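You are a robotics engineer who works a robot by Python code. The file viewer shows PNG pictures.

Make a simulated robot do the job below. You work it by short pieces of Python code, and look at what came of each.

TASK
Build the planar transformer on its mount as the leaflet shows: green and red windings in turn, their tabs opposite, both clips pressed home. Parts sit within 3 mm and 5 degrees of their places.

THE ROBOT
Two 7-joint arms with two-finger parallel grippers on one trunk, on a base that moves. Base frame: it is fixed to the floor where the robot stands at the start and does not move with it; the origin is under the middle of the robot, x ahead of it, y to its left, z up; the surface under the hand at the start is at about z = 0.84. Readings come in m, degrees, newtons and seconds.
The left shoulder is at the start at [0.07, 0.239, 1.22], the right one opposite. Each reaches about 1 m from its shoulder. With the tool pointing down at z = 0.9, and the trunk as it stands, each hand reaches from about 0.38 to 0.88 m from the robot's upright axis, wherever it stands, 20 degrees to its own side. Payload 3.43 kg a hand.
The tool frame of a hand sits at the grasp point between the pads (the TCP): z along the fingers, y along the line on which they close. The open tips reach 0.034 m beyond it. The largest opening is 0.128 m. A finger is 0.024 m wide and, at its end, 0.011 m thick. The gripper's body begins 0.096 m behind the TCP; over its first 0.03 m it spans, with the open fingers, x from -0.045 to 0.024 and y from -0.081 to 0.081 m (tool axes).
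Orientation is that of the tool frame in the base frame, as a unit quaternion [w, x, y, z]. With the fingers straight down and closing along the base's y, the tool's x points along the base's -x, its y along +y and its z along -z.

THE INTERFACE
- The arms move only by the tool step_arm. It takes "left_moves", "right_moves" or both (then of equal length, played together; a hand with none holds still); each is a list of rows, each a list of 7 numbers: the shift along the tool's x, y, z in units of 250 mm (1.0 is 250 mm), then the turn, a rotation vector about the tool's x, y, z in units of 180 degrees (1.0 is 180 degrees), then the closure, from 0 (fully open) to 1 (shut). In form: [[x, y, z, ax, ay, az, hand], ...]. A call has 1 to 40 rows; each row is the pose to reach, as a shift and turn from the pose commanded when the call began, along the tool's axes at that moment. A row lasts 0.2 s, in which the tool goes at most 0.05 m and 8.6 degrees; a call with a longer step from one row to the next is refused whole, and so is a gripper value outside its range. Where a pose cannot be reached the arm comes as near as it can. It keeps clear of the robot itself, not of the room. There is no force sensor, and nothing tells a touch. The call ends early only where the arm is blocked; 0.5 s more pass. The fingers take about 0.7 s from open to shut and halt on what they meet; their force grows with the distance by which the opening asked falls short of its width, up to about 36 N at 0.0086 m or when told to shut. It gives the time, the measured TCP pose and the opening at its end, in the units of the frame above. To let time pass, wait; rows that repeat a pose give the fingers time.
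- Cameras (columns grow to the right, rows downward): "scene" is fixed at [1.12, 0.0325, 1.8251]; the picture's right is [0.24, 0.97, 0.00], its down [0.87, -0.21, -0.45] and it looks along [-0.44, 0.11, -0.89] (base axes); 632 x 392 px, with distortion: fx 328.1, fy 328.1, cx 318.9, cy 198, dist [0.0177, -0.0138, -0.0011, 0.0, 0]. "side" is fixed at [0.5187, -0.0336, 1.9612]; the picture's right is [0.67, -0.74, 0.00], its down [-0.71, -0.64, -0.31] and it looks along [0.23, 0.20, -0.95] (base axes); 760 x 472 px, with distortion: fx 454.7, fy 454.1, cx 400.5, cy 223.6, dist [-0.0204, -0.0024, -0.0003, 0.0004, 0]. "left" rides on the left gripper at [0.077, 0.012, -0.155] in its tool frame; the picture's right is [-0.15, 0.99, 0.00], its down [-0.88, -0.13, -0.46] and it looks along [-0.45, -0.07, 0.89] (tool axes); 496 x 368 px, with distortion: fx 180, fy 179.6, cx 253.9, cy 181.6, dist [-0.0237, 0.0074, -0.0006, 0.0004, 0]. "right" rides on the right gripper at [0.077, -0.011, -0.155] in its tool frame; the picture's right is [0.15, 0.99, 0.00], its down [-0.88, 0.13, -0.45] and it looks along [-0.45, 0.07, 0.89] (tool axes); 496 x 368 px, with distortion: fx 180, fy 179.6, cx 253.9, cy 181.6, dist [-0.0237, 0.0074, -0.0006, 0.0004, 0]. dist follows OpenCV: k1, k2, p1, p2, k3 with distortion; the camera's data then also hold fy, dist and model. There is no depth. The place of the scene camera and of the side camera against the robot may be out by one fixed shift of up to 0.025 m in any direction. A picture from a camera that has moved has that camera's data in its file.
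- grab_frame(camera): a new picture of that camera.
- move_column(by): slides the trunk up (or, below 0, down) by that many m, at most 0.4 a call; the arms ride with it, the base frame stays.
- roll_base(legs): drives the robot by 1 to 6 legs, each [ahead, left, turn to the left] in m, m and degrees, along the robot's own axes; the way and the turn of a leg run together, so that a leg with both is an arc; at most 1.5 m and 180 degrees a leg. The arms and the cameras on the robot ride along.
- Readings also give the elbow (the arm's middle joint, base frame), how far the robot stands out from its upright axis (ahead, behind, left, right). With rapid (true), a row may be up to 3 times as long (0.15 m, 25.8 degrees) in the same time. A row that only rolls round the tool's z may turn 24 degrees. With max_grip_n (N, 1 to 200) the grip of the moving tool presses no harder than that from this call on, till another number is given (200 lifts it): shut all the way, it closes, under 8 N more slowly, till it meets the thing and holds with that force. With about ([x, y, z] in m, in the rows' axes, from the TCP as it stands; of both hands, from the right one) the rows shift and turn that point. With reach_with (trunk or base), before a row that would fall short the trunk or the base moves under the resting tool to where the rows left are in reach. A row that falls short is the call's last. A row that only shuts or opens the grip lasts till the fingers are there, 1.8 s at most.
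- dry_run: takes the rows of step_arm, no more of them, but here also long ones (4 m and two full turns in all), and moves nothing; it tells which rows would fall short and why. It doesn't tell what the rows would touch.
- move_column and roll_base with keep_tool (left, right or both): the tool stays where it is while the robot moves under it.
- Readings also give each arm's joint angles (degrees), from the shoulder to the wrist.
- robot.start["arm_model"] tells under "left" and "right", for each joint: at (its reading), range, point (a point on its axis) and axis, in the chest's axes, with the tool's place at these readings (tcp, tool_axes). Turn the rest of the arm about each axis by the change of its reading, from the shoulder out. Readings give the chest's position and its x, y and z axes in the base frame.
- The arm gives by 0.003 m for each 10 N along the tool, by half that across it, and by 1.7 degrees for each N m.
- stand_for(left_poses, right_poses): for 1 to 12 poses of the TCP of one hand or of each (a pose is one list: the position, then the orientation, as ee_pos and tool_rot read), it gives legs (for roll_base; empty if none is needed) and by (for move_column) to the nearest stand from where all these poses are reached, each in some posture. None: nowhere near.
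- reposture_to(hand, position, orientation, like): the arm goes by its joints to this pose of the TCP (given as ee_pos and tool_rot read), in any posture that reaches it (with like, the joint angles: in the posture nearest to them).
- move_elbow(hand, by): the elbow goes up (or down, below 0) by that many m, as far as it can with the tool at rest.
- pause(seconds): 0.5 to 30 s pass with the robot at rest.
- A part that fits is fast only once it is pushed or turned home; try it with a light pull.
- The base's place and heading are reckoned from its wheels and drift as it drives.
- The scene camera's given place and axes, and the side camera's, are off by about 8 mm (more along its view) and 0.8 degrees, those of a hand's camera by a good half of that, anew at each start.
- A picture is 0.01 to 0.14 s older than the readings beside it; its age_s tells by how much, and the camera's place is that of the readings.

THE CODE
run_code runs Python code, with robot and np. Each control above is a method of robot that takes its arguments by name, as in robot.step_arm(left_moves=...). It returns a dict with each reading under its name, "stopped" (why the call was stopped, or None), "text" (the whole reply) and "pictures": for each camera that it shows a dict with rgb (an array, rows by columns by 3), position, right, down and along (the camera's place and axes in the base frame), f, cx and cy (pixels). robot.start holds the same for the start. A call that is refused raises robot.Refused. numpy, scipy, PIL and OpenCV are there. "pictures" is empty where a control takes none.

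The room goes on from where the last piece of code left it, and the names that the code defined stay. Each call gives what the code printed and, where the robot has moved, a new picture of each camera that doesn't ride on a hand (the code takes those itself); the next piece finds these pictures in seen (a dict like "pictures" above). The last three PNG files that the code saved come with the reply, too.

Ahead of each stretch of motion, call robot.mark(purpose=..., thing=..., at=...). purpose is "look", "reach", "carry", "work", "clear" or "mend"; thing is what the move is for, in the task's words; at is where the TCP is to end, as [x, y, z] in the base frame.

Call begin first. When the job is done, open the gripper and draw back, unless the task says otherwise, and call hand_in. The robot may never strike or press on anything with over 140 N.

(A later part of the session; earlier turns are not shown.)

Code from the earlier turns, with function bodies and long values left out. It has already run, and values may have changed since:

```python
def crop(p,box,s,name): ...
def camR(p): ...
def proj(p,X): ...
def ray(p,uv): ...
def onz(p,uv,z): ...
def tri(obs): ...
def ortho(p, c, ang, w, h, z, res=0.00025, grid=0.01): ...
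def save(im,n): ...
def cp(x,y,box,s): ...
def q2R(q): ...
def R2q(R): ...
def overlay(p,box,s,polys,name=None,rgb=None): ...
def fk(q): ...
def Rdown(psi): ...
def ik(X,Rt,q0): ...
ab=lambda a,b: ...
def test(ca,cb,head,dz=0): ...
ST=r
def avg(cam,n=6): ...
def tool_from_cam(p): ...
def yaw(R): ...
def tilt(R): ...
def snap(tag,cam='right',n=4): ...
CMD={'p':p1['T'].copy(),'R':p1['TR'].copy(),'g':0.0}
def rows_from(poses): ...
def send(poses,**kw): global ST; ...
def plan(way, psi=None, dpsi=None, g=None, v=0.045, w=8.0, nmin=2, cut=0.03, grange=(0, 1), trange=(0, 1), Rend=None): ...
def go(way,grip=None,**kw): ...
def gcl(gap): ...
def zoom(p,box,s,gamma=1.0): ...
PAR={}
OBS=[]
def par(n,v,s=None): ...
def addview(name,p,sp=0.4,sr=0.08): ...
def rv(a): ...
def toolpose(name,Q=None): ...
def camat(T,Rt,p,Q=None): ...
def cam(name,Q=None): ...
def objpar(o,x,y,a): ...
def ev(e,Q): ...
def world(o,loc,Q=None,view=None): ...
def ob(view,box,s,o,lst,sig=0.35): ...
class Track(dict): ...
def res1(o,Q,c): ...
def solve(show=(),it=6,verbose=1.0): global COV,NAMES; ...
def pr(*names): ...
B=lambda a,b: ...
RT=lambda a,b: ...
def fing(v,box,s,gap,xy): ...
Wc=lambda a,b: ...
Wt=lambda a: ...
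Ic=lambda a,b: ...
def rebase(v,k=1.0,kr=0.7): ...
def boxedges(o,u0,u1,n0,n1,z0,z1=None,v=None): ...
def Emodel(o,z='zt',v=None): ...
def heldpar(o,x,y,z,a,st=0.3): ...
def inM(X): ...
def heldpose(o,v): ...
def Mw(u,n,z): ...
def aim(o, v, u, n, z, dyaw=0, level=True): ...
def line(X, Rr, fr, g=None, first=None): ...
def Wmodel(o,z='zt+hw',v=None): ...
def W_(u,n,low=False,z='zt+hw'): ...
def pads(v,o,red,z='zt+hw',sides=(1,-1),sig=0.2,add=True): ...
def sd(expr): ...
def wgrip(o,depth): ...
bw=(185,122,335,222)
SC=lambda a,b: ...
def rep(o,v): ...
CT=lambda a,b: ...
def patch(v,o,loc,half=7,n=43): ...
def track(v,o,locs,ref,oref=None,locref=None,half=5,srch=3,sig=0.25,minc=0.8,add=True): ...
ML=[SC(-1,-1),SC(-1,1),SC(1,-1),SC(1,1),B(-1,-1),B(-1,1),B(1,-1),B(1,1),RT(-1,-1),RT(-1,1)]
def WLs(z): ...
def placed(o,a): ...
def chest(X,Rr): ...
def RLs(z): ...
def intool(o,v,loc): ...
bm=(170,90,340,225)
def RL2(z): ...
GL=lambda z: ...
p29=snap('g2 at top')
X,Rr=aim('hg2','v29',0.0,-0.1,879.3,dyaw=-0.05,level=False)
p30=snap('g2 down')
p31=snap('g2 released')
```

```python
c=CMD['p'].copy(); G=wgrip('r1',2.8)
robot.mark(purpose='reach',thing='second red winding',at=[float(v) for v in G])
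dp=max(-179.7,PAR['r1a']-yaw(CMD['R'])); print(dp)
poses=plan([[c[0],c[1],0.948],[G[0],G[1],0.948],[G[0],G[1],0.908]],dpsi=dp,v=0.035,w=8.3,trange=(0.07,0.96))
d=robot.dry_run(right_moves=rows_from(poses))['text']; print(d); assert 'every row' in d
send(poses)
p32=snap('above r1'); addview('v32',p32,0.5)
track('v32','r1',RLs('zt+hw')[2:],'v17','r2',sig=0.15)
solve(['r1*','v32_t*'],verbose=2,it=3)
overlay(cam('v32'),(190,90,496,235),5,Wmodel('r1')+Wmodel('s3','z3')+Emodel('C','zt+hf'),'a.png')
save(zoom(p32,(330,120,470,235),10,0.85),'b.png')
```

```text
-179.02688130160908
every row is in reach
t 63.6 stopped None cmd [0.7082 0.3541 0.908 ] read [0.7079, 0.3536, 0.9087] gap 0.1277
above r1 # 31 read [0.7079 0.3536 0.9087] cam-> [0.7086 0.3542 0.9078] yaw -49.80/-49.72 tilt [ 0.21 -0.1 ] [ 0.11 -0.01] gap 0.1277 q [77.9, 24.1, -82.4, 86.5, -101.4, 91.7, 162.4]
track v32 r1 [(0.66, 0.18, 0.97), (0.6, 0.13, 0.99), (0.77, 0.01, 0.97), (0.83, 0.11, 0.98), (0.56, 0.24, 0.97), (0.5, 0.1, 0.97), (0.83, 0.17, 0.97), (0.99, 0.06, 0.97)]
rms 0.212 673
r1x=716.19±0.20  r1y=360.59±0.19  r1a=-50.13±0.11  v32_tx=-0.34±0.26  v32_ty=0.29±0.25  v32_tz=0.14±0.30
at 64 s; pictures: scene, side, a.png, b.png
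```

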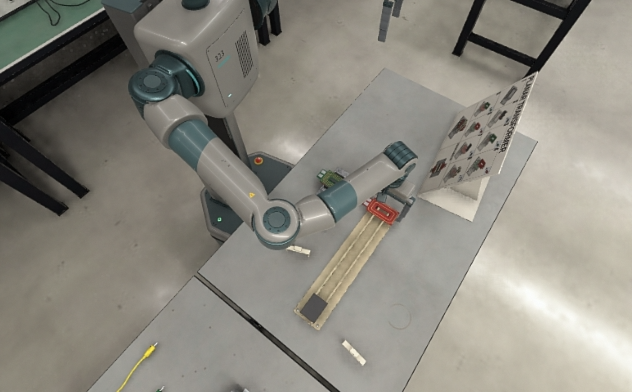

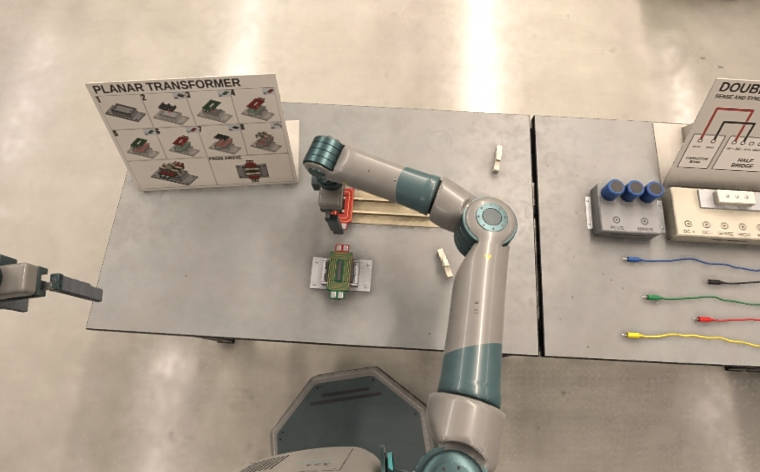

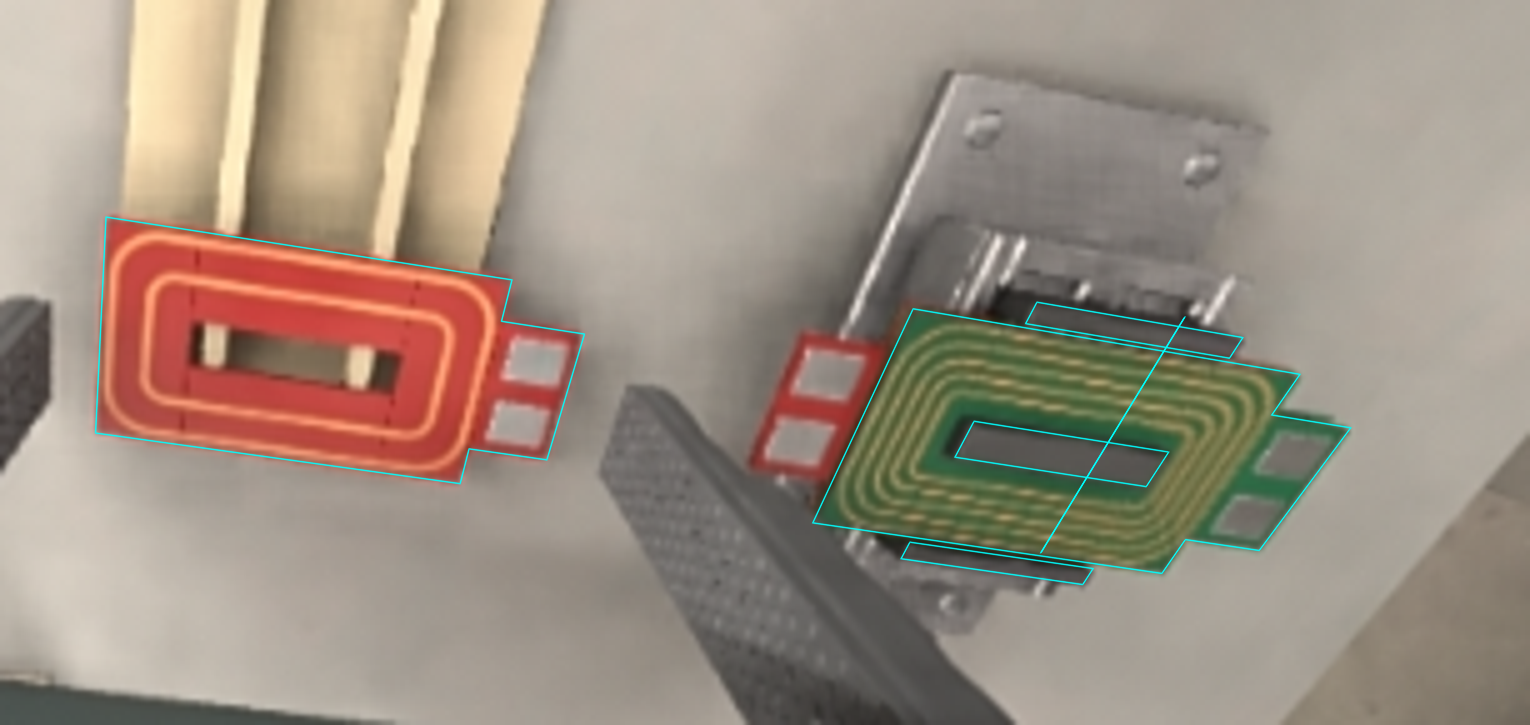

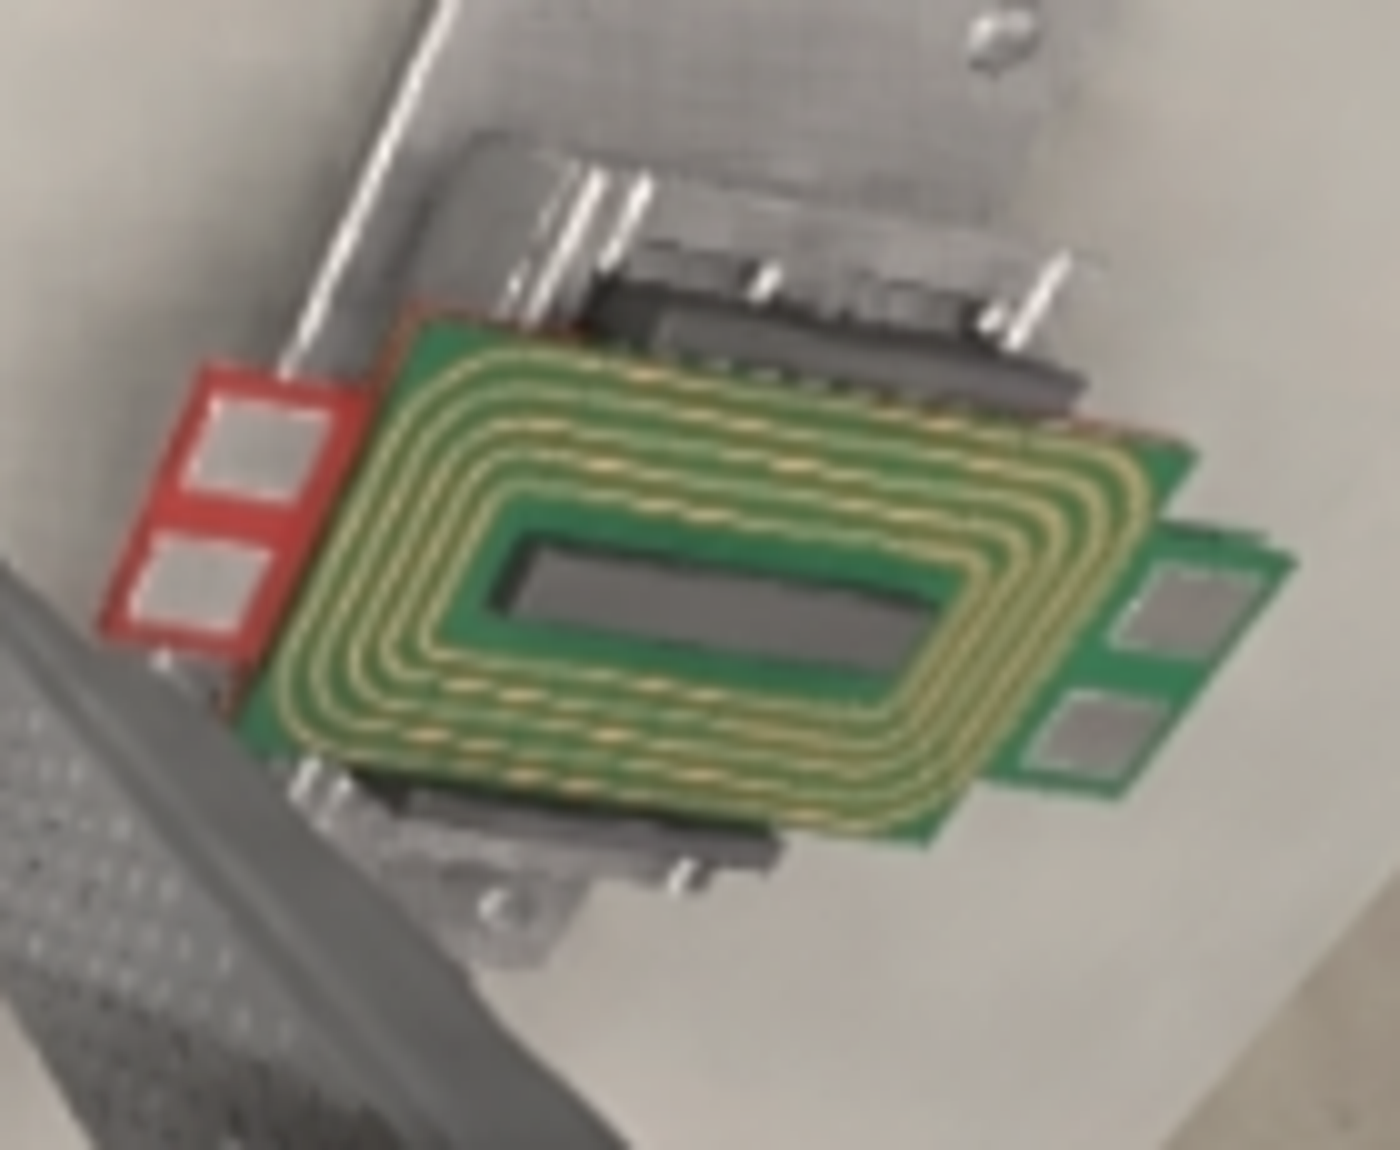

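```python
objpar('D',PAR['Cx']/1000,PAR['Cy']/1000,PAR['Ca']); par('zc',879,3)
DT=lambda a,b:'(%s,%s,zc)'%(a,b)
ob('v32',(330,120),10,'D',[(DT('EL','EW'),(668,312)),(DT('EL','-EW'),(1088,380)),(DT('Ec','EW'),(538,546)),(DT('Ec','-EW'),(938,610)),(DT('-Ec','EW'),(505,616)),(DT('-Ec','-EW'),(895,675)),(DT('-EL','EW'),(402,818)),(DT('-EL','-EW'),(766,873))],0.35)
ob('v31',(170,90),7,'D',[(DT('-Ec','-EW'),(532,524)),(DT('-Ec','EW'),(838,565)),(DT('Ec','-EW'),(524,580)),(DT('Ec','EW'),(824,617)),(DT('EL','-EW'),(503,724)),(DT('EL','EW'),(786,759))],0.35)
ob('v32',(330,120),10,'s3',[(W_(a,b,0,'z3'),q) for a,b,q in [('WW','WL',(421,323)),('WW','-WL',(1200,453)),('TW','-TL',(1300,563)),('-TW','-TL',(1120,799)),('-WW','-WL',(930,851))]],0.35)
ob('v32',(190,90),5,'M',[(SC(1,1),(984,128)),(SC(1,-1),(1201,168)),(SC(-1,-1),(951,602)),(B(1,1),(956,71)),(B(1,-1),(1269,130))],0.4)
track('v32','s3',WLs('z3')[8:],'v31',sig=0.25)
solve(['zc','z3','z2','z1','D*','v32_t*'],verbose=1.5,it=3); print(inM(world('D',(0,0,0))),inM(world('s3',(0,0,0))),PAR['Da']-PAR['Ma'],sd('zc-z3'))
rebase('v32',1.0,0.5)
X=wgrip('r1',2.9); Rr=Rdown(PAR['r1a'])
send(line(X,Rr,[0.3,0.7,1]))
p33=snap('at r1'); addview('v33',p33,0.5)
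track('v33','r1',RLs('zt+hw')[2:],'v32',sig=0.15); track('v33','s3',WLs('z3')[6:],'v32',sig=0.2); track('v33','M',[SC(1,1),SC(1,-1),B(1,1)],'v32')
solve(['v33_t*'],verbose=2,it=3)
print('grip centre of top face in tool frame',intool('r1','v33','(0,(WL-TL)/2,zt+hw)'),'yaw',yaw(toolpose('v33')[1])-PAR['r1a'],tilt(toolpose('v33')[1]))
```

```text
track v32 s3 [(-0.21, -0.78, 0.87), (-0.31, -0.69, 0.94), ('x', 0.78), ('x', 0.49)]
rms 0.215 699
z1=872.27±0.57  z2=874.02±0.62  z3=876.33±0.53  v32_tx=-0.36±0.25  v32_ty=0.27±0.23  v32_tz=0.14±0.24  Dx=587.27±0.21  Dy=237.43±0.20  Da=-50.42±0.21  zc=879.43±0.54
[-0.20039505  0.387701    0.        ] [-0.85036778  0.92846006  0.        ] -0.14838561077006318 (np.float64(3.09), 0.23)
rebase [-0.33  0.07  0.37] [-0.   -0.17  0.25]
t 64.7 stopped None cmd [0.7084 0.354  0.8888] read [0.7071, 0.3537, 0.8907] gap 0.1277
at r1 # 32 read [0.7071 0.3537 0.8907] cam-> [0.7081 0.3544 0.889 ] yaw -50.31/-50.19 tilt [ 0.21 -0.1 ] [ 0.16 -0.04] gap 0.1277 q [76.5, 23.8, -83.0, 85.7, -102.7, 90.4, 162.4]
track v33 r1 [(-0.53, -0.73, 0.97), (-0.35, -0.66, 0.98), (-0.54, -0.22, 0.97), (-0.35, -0.35, 0.98), (-0.41, -0.72, 0.98), (-0.26, -0.6, 0.97), (-0.63, -0.51, 0.97), (-0.44, -0.28, 0.98)]
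track v33 s3 [('x', 0.47), ('x', 0.4), (-0.73, -1.66, 0.94), (-0.54, -1.69, 0.98), (-0.75, -1.22, 0.96), (-0.48, -1.24, 0.94)]
track v33 M [(-0.17, -1.18, 0.94), (-0.25, -1.78, 0.94), (0.11, -1.0, 0.95)]
rms 0.213 714
v33_tx=0.36±0.22  v33_ty=0.17±0.20  v33_tz=-0.73±0.22
grip centre of top face in tool frame [ 2.900e-01 -3.000e-02  3.138e+01] yaw -0.15092547943361723 [ 0.2  -0.03]
at 65 s; pictures: scene, side
```

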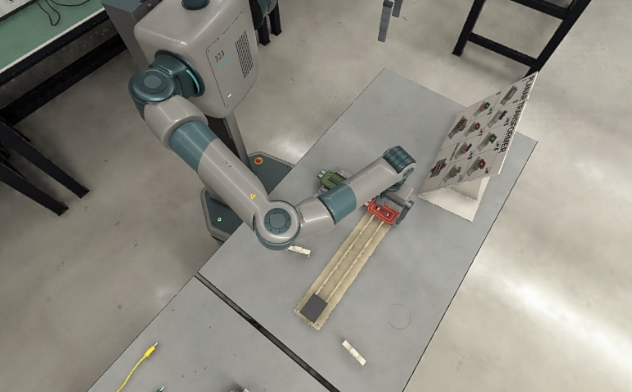

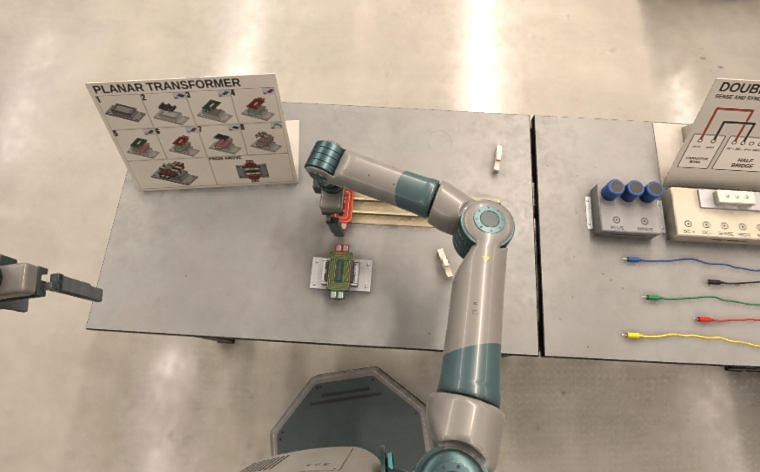

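```python
send([(CMD['p'],CMD['R'],1.0)],max_grip_n=12)
p34=snap('r1 gripped'); addview('v34',p34,0.5)
heldpar('hr1',0.3,10.1,-31.3,0,0.4); objpar('r1b',PAR['r1x']/1000,PAR['r1y']/1000,PAR['r1a'])
track('v34','hr1',RLs('0')[2:],'v33','r1',RLs('zt+hw')[2:],sig=0.2); track('v34','r1b',RLs('zt+hw')[2:],'v33','r1',sig=0.2)
track('v34','s3',WLs('z3')[8:],'v33',sig=0.2); track('v34','M',[SC(1,1),SC(1,-1),B(1,1)],'v33')
solve(['hr1*','v34_t*'],verbose=2,it=3)
save(zoom(p34,bw,7),'a.png')
```

```text
t 66.1 stopped None cmd [0.7084 0.354  0.8888] read [0.7073, 0.3531, 0.8897] gap 0.1134
r1 gripped # 33 read [0.7073 0.3531 0.8897] cam-> [0.7094 0.3539 0.8892] yaw -50.16/-50.32 tilt [-0.06  0.15] [-0.07  0.04] gap 0.1134 q [76.4, 24.0, -82.9, 85.8, -102.6, 90.3, 162.3]
track v34 hr1 [(-0.46, -0.0, 0.97), (-0.41, -0.08, 0.99), (-0.42, -0.06, 0.98), (-0.56, -0.09, 0.99), (-0.41, -0.02, 0.98), (-0.41, -0.05, 0.99), (-0.43, -0.07, 0.97), (-0.55, -0.07, 0.98)]
track v34 r1b [(-0.06, -0.57, 0.97), (0.13, -0.4, 0.99), (0.16, -0.19, 0.98), (0.24, -0.51, 0.99), (0.03, -0.52, 0.98), (0.1, -0.56, 0.99), (0.03, -0.42, 0.97), (0.18, -0.48, 0.98)]
track v34 s3 [(0.01, -0.66, 0.95), (-0.01, -0.53, 0.98), (-0.12, -0.41, 0.96), (-0.15, -0.24, 0.96)]
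track v34 M [(0.08, -0.42, 0.93), (0.13, -0.47, 0.96), (0.46, -0.22, 0.93)]
rms 0.21 737
v34_tx=-0.06±0.29  v34_ty=0.08±0.24  v34_tz=-0.30±0.27  hr1x=-0.21±0.21  hr1y=10.03±0.12  hr1z=-31.41±0.60  hr1a=0.02±0.17  hr1tx=0.02±0.34  hr1ty=-0.04±0.34
at 66 s; pictures: scene, side, a.png
```

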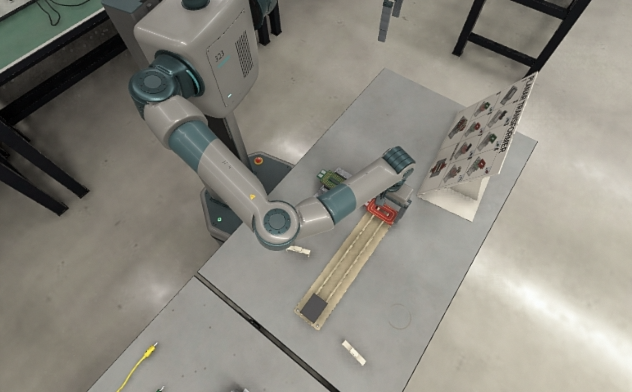

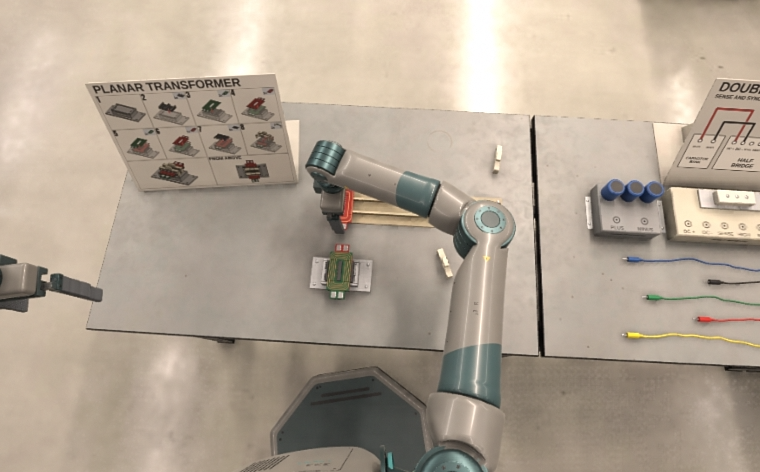

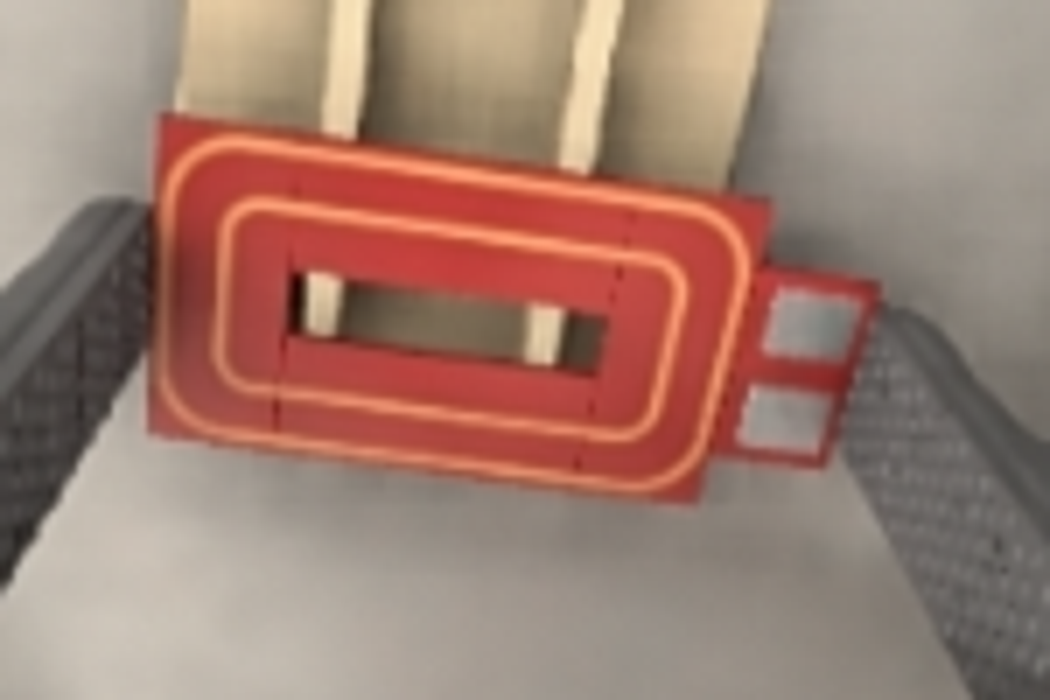

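```python
def rep(o,v):
    c,Rh=heldpose(o,v); print('held in mount frame',inM(c).round(2),'yaw',round((yaw(Rh)-PAR['Ma']+90)%180-90,2),'tilt',tilt(Rh),'| core',inM(world('D',(0,0,0))).round(2)[:2],round(PAR['Da']-PAR['Ma'],2),'top',round(PAR['zc'],2))
T=Mw(0.3,10.2,886.5+31.4)
robot.mark(purpose='carry',thing='second red winding',at=[T[0],T[1],0.911])
c=CMD['p'].copy()
poses=plan([[c[0],c[1],0.944],[T[0],T[1],0.944],T],dpsi=min(179.8,PAR['Ma']+180-yaw(CMD['R'])),v=0.035,w=8.3,trange=(0.06,0.95))
d=robot.dry_run(right_moves=rows_from(poses))['text']; print(d); assert 'every row' in d
send(poses)
p35=snap('r1 above'); addview('v35',p35,0.5)
track('v35','M',ML,'v22'); track('v35','hr1',RL2('0'),'v21','hr2',sig=0.2)
solve(['hr1*','v35_t*'],verbose=2,it=3); rep('hr1','v35')
save(zoom(p35,bm,7,0.85),'a.png')
```

```text
every row is in reach
t 71.8 stopped None cmd [0.5951 0.2433 0.9179] read [0.5944, 0.2415, 0.9183] gap 0.1134
r1 above # 34 read [0.5944 0.2415 0.9183] cam-> [0.5942 0.2424 0.9179] yaw 129.54/129.53 tilt [0. 0.] [ 0.14 -0.04] gap 0.1134 q [81.1, 29.4, -90.6, 117.4, -99.5, 89.1, 9.8]
track v35 M [(0.37, -1.29, 0.9), (0.19, -1.26, 0.92), (0.15, -1.03, 0.85), (0.12, -1.3, 0.9), (0.26, -1.26, 0.89), (0.26, -1.78, 0.91), (0.44, -1.11, 0.84), (0.2, -1.21, 0.92), ('x', 0.7), (0.14, -1.01, 0.88)]
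track v35 hr1 [(0.14, -1.06, 0.94), (0.08, 0.06, 0.97), (-0.2, 0.28, 0.94), (0.07, -0.07, 0.96), (0.0, 0.02, 0.98), (0.14, -0.1, 0.98), (0.06, 0.05, 0.96), (0.04, -0.01, 0.95), (-0.01, -0.02, 0.99), (0.13, -0.01, 0.98), (0.16, 0.14, 0.89), ('x', 0.78), (-0.0, -0.13, 0.89), (0.15, -0.5, 0.94)]
rms 0.209 759
hr1x=-0.07±0.16  hr1y=10.02±0.11  hr1z=-31.20±0.52  hr1a=0.04±0.12  hr1tx=-0.07±0.25  hr1ty=-0.06±0.28  v35_tx=0.68±0.18  v35_ty=0.84±0.18  v35_tz=0.11±0.31
held in mount frame [ 6.5000e-01 -1.3000e-01  8.8699e+02] yaw -0.2 tilt [-0.11 -0.11] | core [-0.24  0.4 ] -0.14 top 879.51
at 72 s; pictures: scene, side, a.png
```

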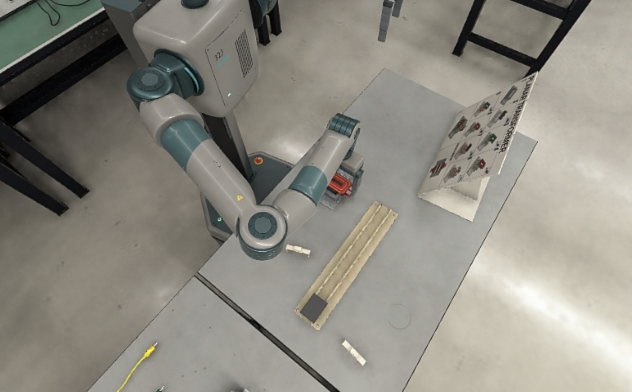

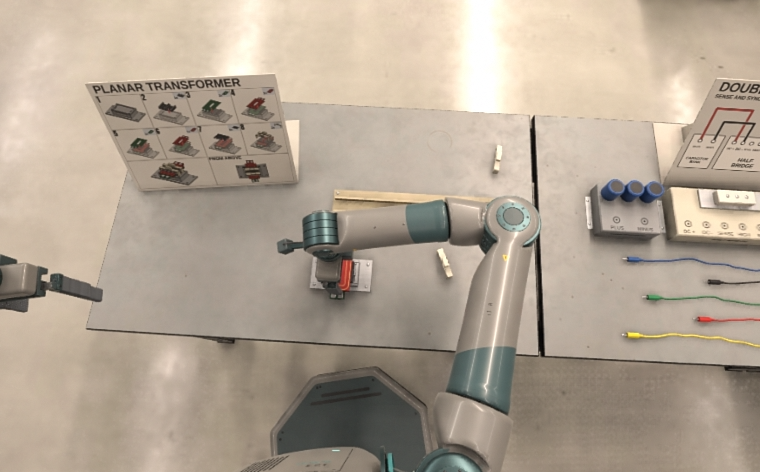

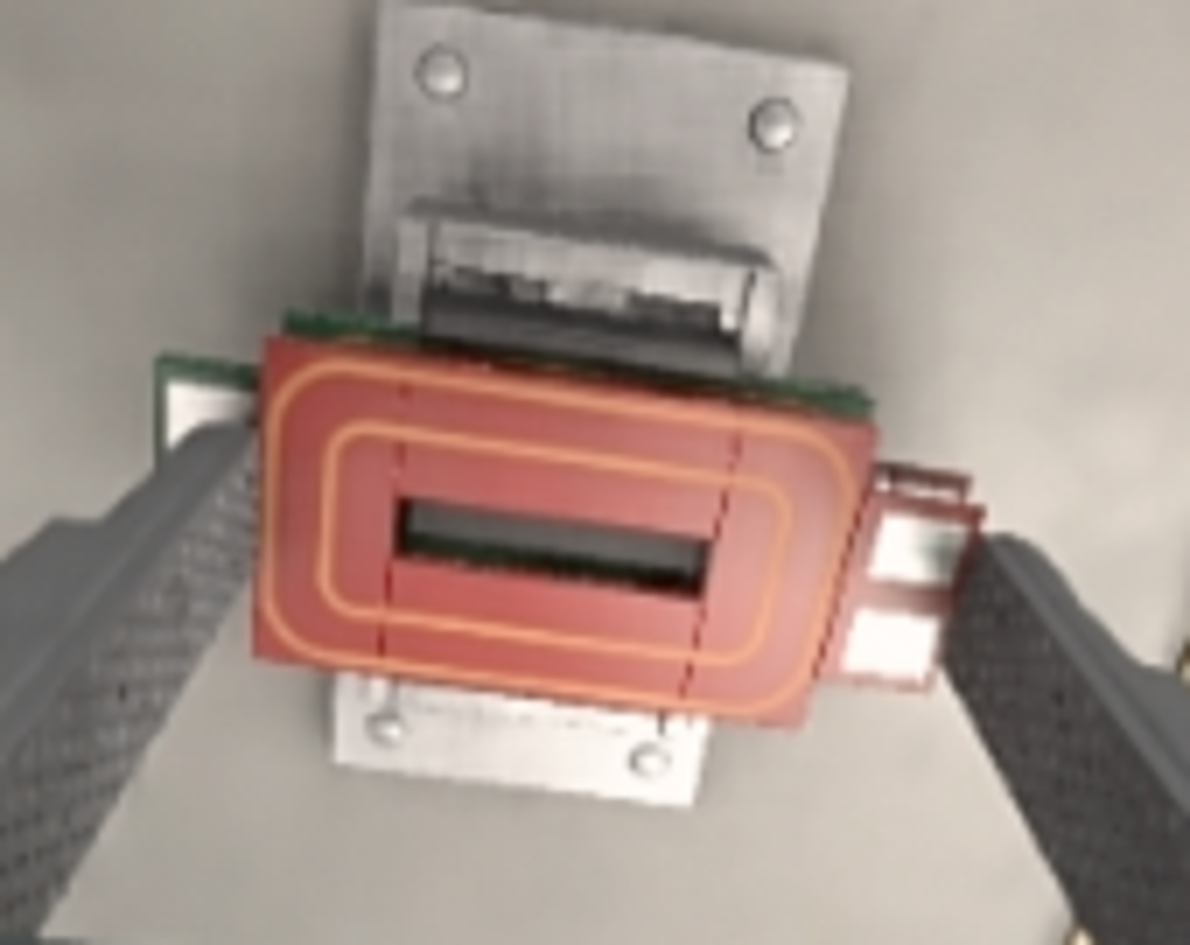

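```python
X,Rr=aim('hr1','v35',-0.2,0.4,882.8,dyaw=180-0.15,level=False)
send(line(X,Rr,[0.4,1]))
p36=snap('r1 at top'); addview('v36',p36,0.5)
track('v36','M',ML,'v35'); track('v36','hr1',RLs('0')[2:],'v35',sig=0.2)
solve(['v36_t*'],verbose=2,it=3); rep('hr1','v36')
save(zoom(p36,bm,7,0.85),'a.png')
```

```text
t 72.6 stopped None cmd [0.595  0.2443 0.9137] read [0.5962, 0.2438, 0.9136] gap 0.1134
r1 at top # 35 read [0.5962 0.2438 0.9136] cam-> [0.5943 0.2438 0.9142] yaw 129.43/129.45 tilt [0. 0.] [ 0.09 -0.01] gap 0.1134 q [80.8, 29.4, -90.8, 117.1, -99.9, 88.9, 9.6]
track v36 M [(-0.3, -0.16, 0.9), (-0.37, -0.33, 0.93), (-0.56, -0.18, 0.9), (-0.68, -0.29, 0.87), (0.05, -0.49, 0.9), (-0.3, -0.08, 0.91), (-0.13, -0.25, 0.87), (-0.63, -0.0, 0.87), ('x', 0.75), (-0.06, -0.05, 0.91)]
track v36 hr1 [(-0.02, 0.0, 0.98), (-0.0, 0.01, 0.99), (-0.01, 0.01, 1.0), (-0.01, 0.0, 1.0), (-0.0, -0.04, 0.99), (-0.02, 0.02, 0.98), (0.01, -0.0, 1.0), (-0.02, -0.02, 1.0)]
rms 0.207 776
v36_tx=0.24±0.18  v36_ty=-0.04±0.18  v36_tz=0.12±0.31
held in mount frame [2.4000e-01 8.6000e-01 8.8281e+02] yaw -0.28 tilt [-0.1  -0.06] | core [-0.24  0.41] -0.14 top 879.49
at 73 s; pictures: scene, side, a.png
```

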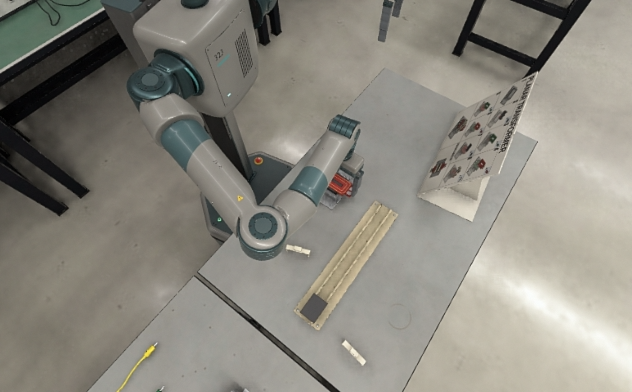

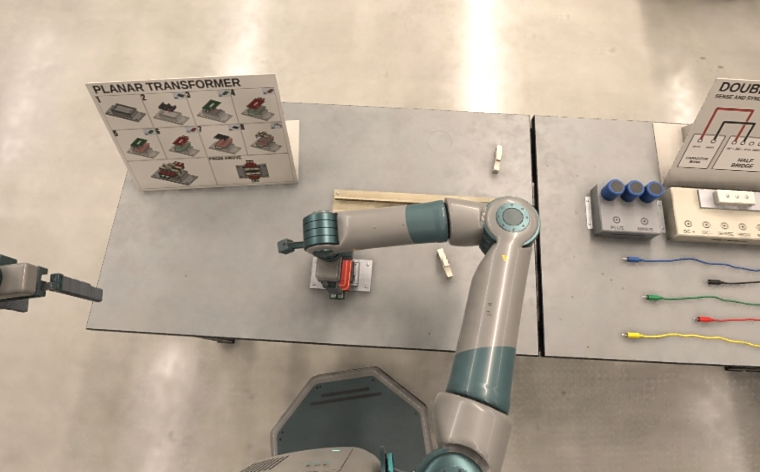

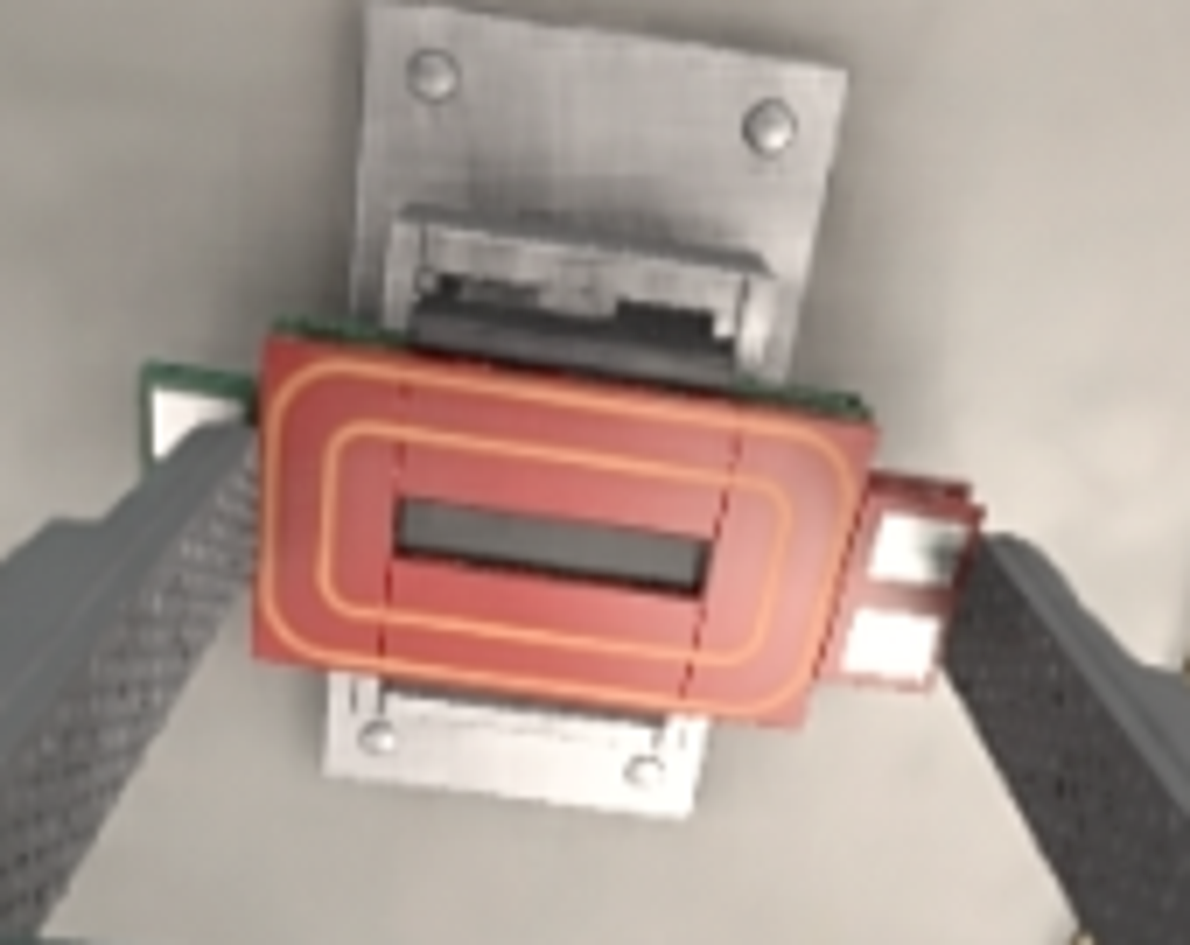

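```python
X,Rr=aim('hr1','v36',-0.3,0.4,880.1,dyaw=180-0.15,level=False)
send(line(X,Rr,[0.1,0.6,1]))
p37=snap('r1 down'); addview('v37',p37,0.5)
track('v37','M',ML,'v36'); track('v37','hr1',RLs('0')[2:],'v35',sig=0.2)
solve(['v37_t*'],verbose=2,it=3); rep('hr1','v37')
save(zoom(p37,bm,7,0.85),'a.png')
```

```text
t 73.4 stopped None cmd [0.5943 0.2444 0.911 ] read [0.594, 0.2439, 0.9117] gap 0.1134
r1 down # 36 read [0.594  0.2439 0.9117] cam-> [0.594  0.243  0.9108] yaw 129.84/129.90 tilt [ 0.1  -0.05] [-0.01 -0.05] gap 0.1134 q [80.6, 29.3, -91.0, 117.0, -100.1, 88.8, 9.1]
track v37 M [(-0.47, -0.44, 0.91), (-0.3, -0.34, 0.89), (-0.54, -0.59, 0.96), (-0.58, -0.49, 0.86), (-0.76, -0.08, 0.92), (-0.2, -0.0, 0.89), (-0.54, -0.42, 0.92), (-0.39, -0.84, 0.86), (-0.72, -0.32, 0.83), (-0.51, -0.59, 0.89)]
track v37 hr1 [(-0.0, 0.0, 0.99), (-0.02, -0.0, 0.98), (-0.0, 0.01, 1.0), (-0.01, 0.0, 0.99), (0.01, -0.03, 0.98), (0.03, 0.03, 0.97), (-0.0, 0.0, 1.0), (-0.02, -0.02, 1.0)]
rms 0.205 794
v37_tx=0.56±0.17  v37_ty=-0.08±0.17  v37_tz=0.11±0.30
held in mount frame [ 5.0000e-02 -8.0000e-02  8.8016e+02] yaw 0.26 tilt [-0.07 -0.03] | core [-0.24  0.41] -0.13 top 879.48
at 73 s; pictures: scene, side, a.png
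```

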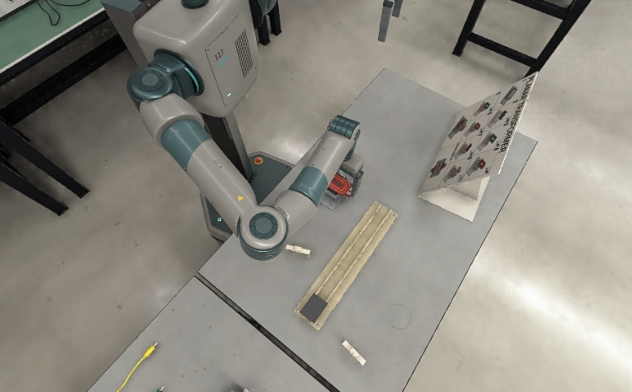

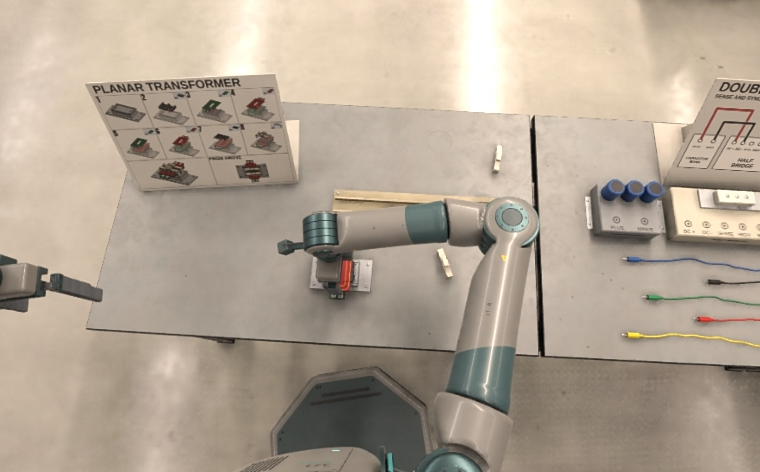

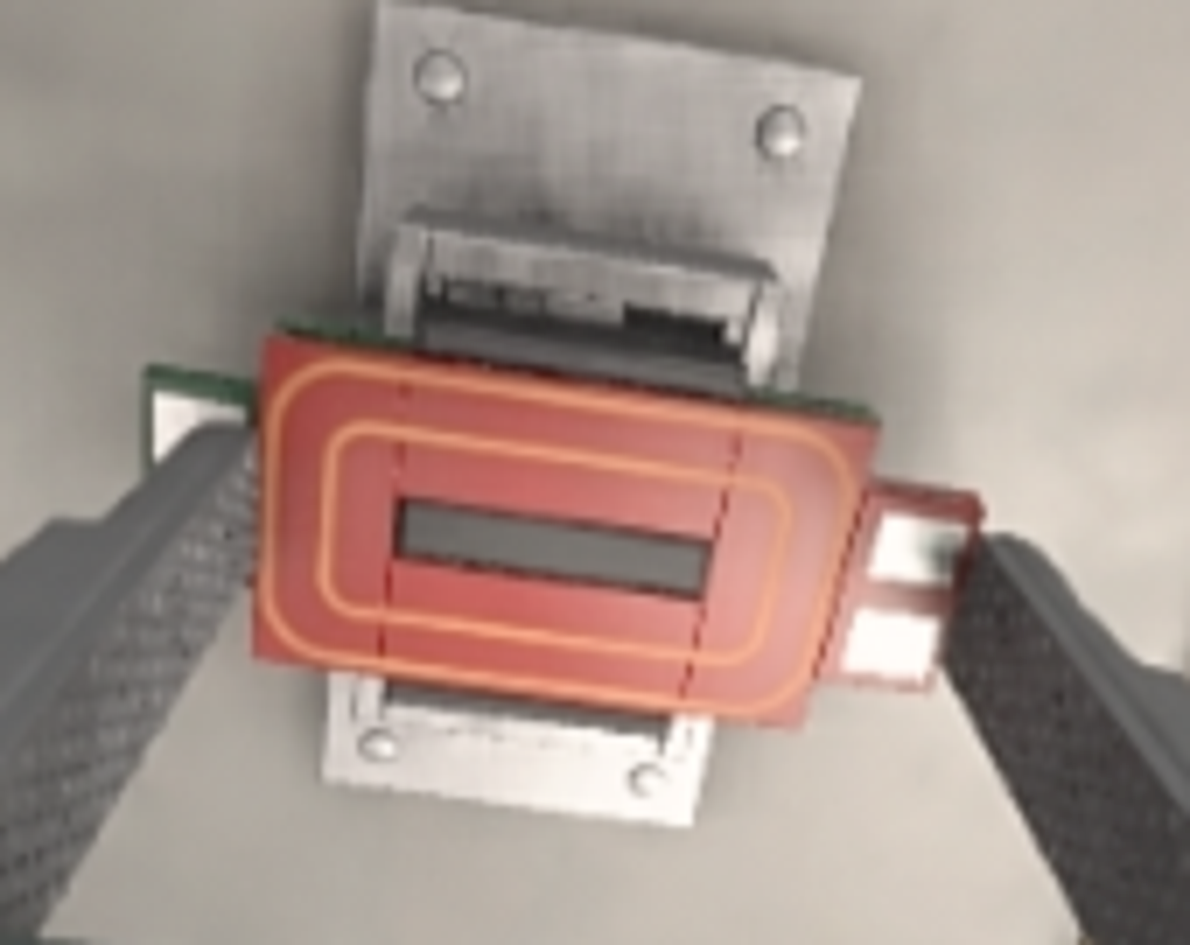

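```python
robot.mark(purpose='clear',thing='second red winding',at=[CMD['p'][0],CMD['p'][1],0.94])
send([(CMD['p']+[0,0,0.0007],CMD['R'],0.0)])
assert ST['right_finger_gap']>0.124
c=CMD['p'].copy()
send([(c+[0,0,dz],CMD['R'],0.0) for dz in (0.005,0.013,0.021)])
p38=snap('above s4'); addview('v38',p38,0.5)
track('v38','M',ML,'v24')
placed('s4',180); par('z4',878.3,3); solve([],verbose=2,it=2)
track('v38','s4',RL2('z4'),'v24','s2',RL2('z2'),minc=0.8,sig=0.18)
solve(['z2','z3','z4','zc','s4*','v38_t*'],verbose=2,it=3); print(inM(world('s4',(0,0,PAR['z4']))),sd('z4-z2'))
C_=cam('v38'); print([ (proj(C_,world(o['o'],o['loc']))-o['uv']).round(2).tolist() for o in OBS if o['v']=='v38' and o['o']!='M'])
save(zoom(p38,(180,85,330,215),9,0.85),'a.png')
```

```text
t 74.0 stopped None cmd [0.5943 0.2444 0.9117] read [0.5936, 0.2442, 0.9118] gap 0.1281
t 75.2 stopped None cmd [0.5943 0.2444 0.9327] read [0.5945, 0.2441, 0.9318] gap 0.1281
above s4 # 37 read [0.5945 0.2441 0.9318] cam-> [0.5923 0.2432 0.9325] yaw 129.84/129.95 tilt [ 0.21 -0.1 ] [ 0.01 -0.15] gap 0.1281 q [82.2, 29.2, -89.7, 117.5, -97.8, 90.1, 9.5]
track v38 M [(-0.38, -0.56, 0.89), (-0.05, -0.5, 0.87), (-0.26, -1.04, 0.92), (-0.26, -0.83, 0.91), (-0.35, -0.23, 0.89), (0.52, -0.68, 0.82), (-0.01, -0.72, 0.86), (-0.57, -0.91, 0.87), (-0.09, -0.67, 0.88), (-0.26, -0.32, 0.93)]
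rms 0.205 804

track v38 s4 [('x', 0.72), (0.92, 0.5, 0.84), (-0.22, 0.29, 0.86), (0.31, -0.11, 0.96), (0.25, 0.25, 0.98), (0.3, 0.27, 0.98), (-0.12, -0.11, 0.93), (0.09, -0.27, 0.95), (0.17, 0.33, 0.97), (0.36, 0.26, 0.97), (-0.21, 0.13, 0.9), (-0.54, 0.34, 0.84), (0.68, -0.14, 0.91), (0.08, 0.3, 0.82)]
rms 0.205 817
z2=873.99±0.61  z3=876.40±0.49  zc=879.46±0.52  v38_tx=0.45±0.18  v38_ty=0.25±0.18  v38_tz=0.18±0.32  s4x=586.55±0.20  s4y=236.98±0.19  s4a=129.69±0.11  z4=878.94±0.63
[-3.14381103e-01 -3.40631853e-01  8.78937286e+02] (np.float64(4.94), 0.57)
[[0.22, 0.61], [0.23, -0.18], [-0.12, 0.06], [-0.05, 0.08], [-0.0, 0.02], [-0.1, -0.19], [-0.24, -0.12], [0.04, 0.01], [-0.01, 0.1], [-0.14, -0.24], [0.31, -0.35], [-0.19, 0.35], [0.23, 0.05]]
at 75 s; pictures: scene, side, a.png
```

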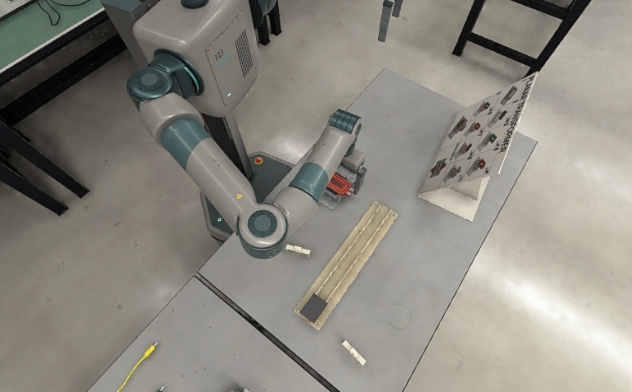

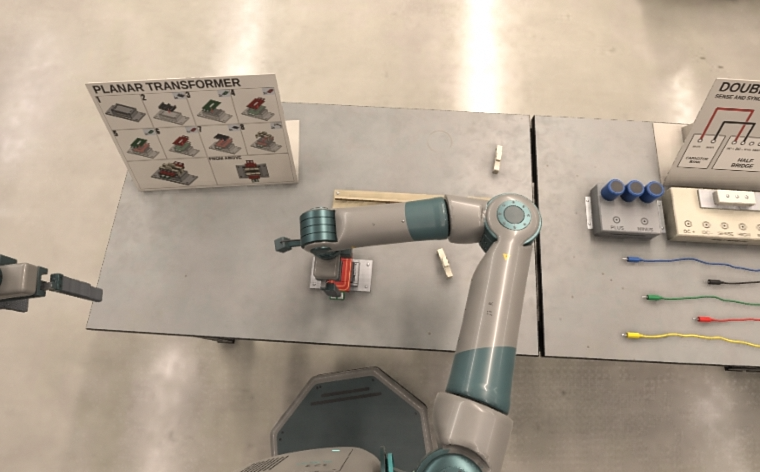

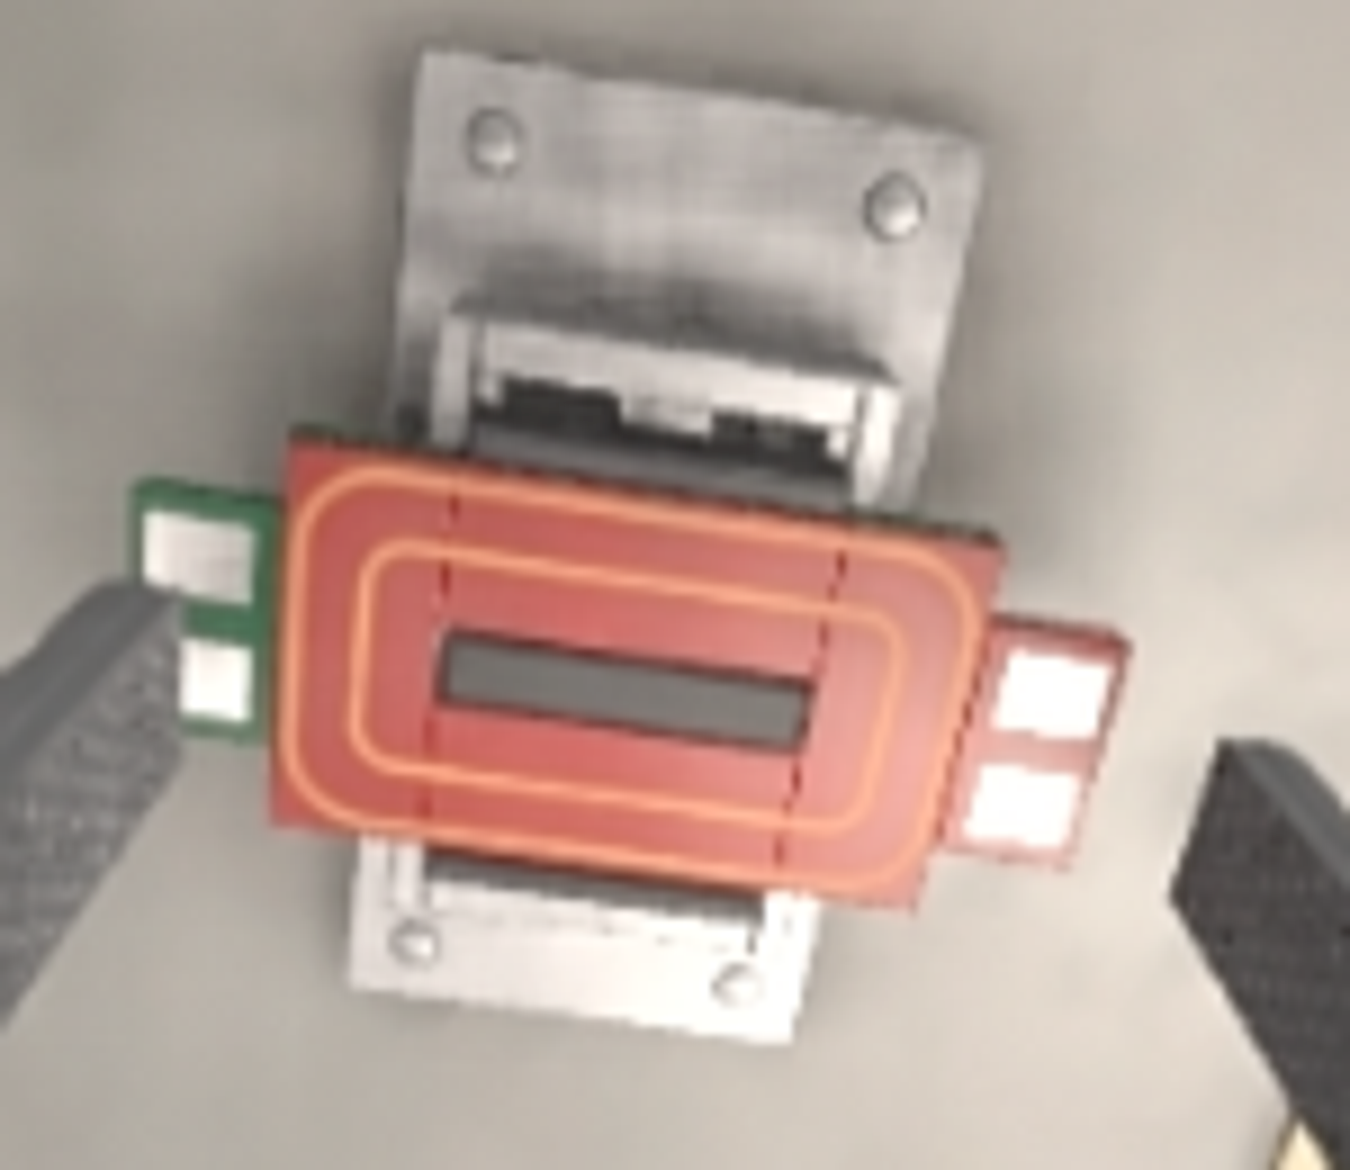

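```python
par('It',5,1.5)
ob('v25',(110,110),7,'I',[(Ic(-1,-1),(936,637)),(Ic(-1,1),(1186,687)),('(-IL,-IW,zt+hI-It)',(943,622)),('(-IL,IW,zt+hI-It)',(1187,675))],0.4)
solve(['I*','hI'],verbose=2,it=3); print(sd('zt+hI'),sd('zt+hw-th'))
G=world('I','(0,0,zt+hI+34-4)'); c=CMD['p'].copy()
robot.mark(purpose='reach',thing='core plate',at=[float(v) for v in G])
poses=plan([[c[0]+0.012,c[1]-0.006,0.948],[G[0],G[1],0.948],[G[0],G[1],0.915]],psi=PAR['Ia']-90,g=gcl(0.088),v=0.042,grange=(0.15,0.8),trange=(0.03,0.95))
d=robot.dry_run(right_moves=rows_from(poses))['text']; print(d); assert 'every row' in d
send(poses)
p39=snap('above I'); addview('v39',p39,0.5)
bi=(195,110,325,210)
save(zoom(p39,bi,10,0.85),'a.png'); overlay(cam('v39'),(0,0,496,245),3,boxedges('I','-IL','IL','-IW','IW','zt+hI'),'b.png')
```

```text
rms 0.206 821
IL=32.61±0.34  IW=24.67±0.24  hI=22.88±1.27  Ix=954.81±1.04  Iy=74.73±0.57  Ia=-49.97±0.44  It=4.97±0.76
(np.float64(861.63), 1.29) (np.float64(855.86), 0.5)
every row is in reach
t 79.3 stopped None cmd [0.9548 0.0747 0.915 ] read [0.955, 0.0733, 0.9144] gap 0.0878
above I # 38 read [0.955  0.0733 0.9144] cam-> [0.9546 0.0746 0.9145] yaw -140.12/-140.02 tilt [ 0.08 -0.22] [0.11 0.01] gap 0.0878 q [83.0, 63.7, -91.2, 93.3, -93.7, 82.6, -138.8]
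at 79 s; pictures: scene, side, a.png, b.png
```

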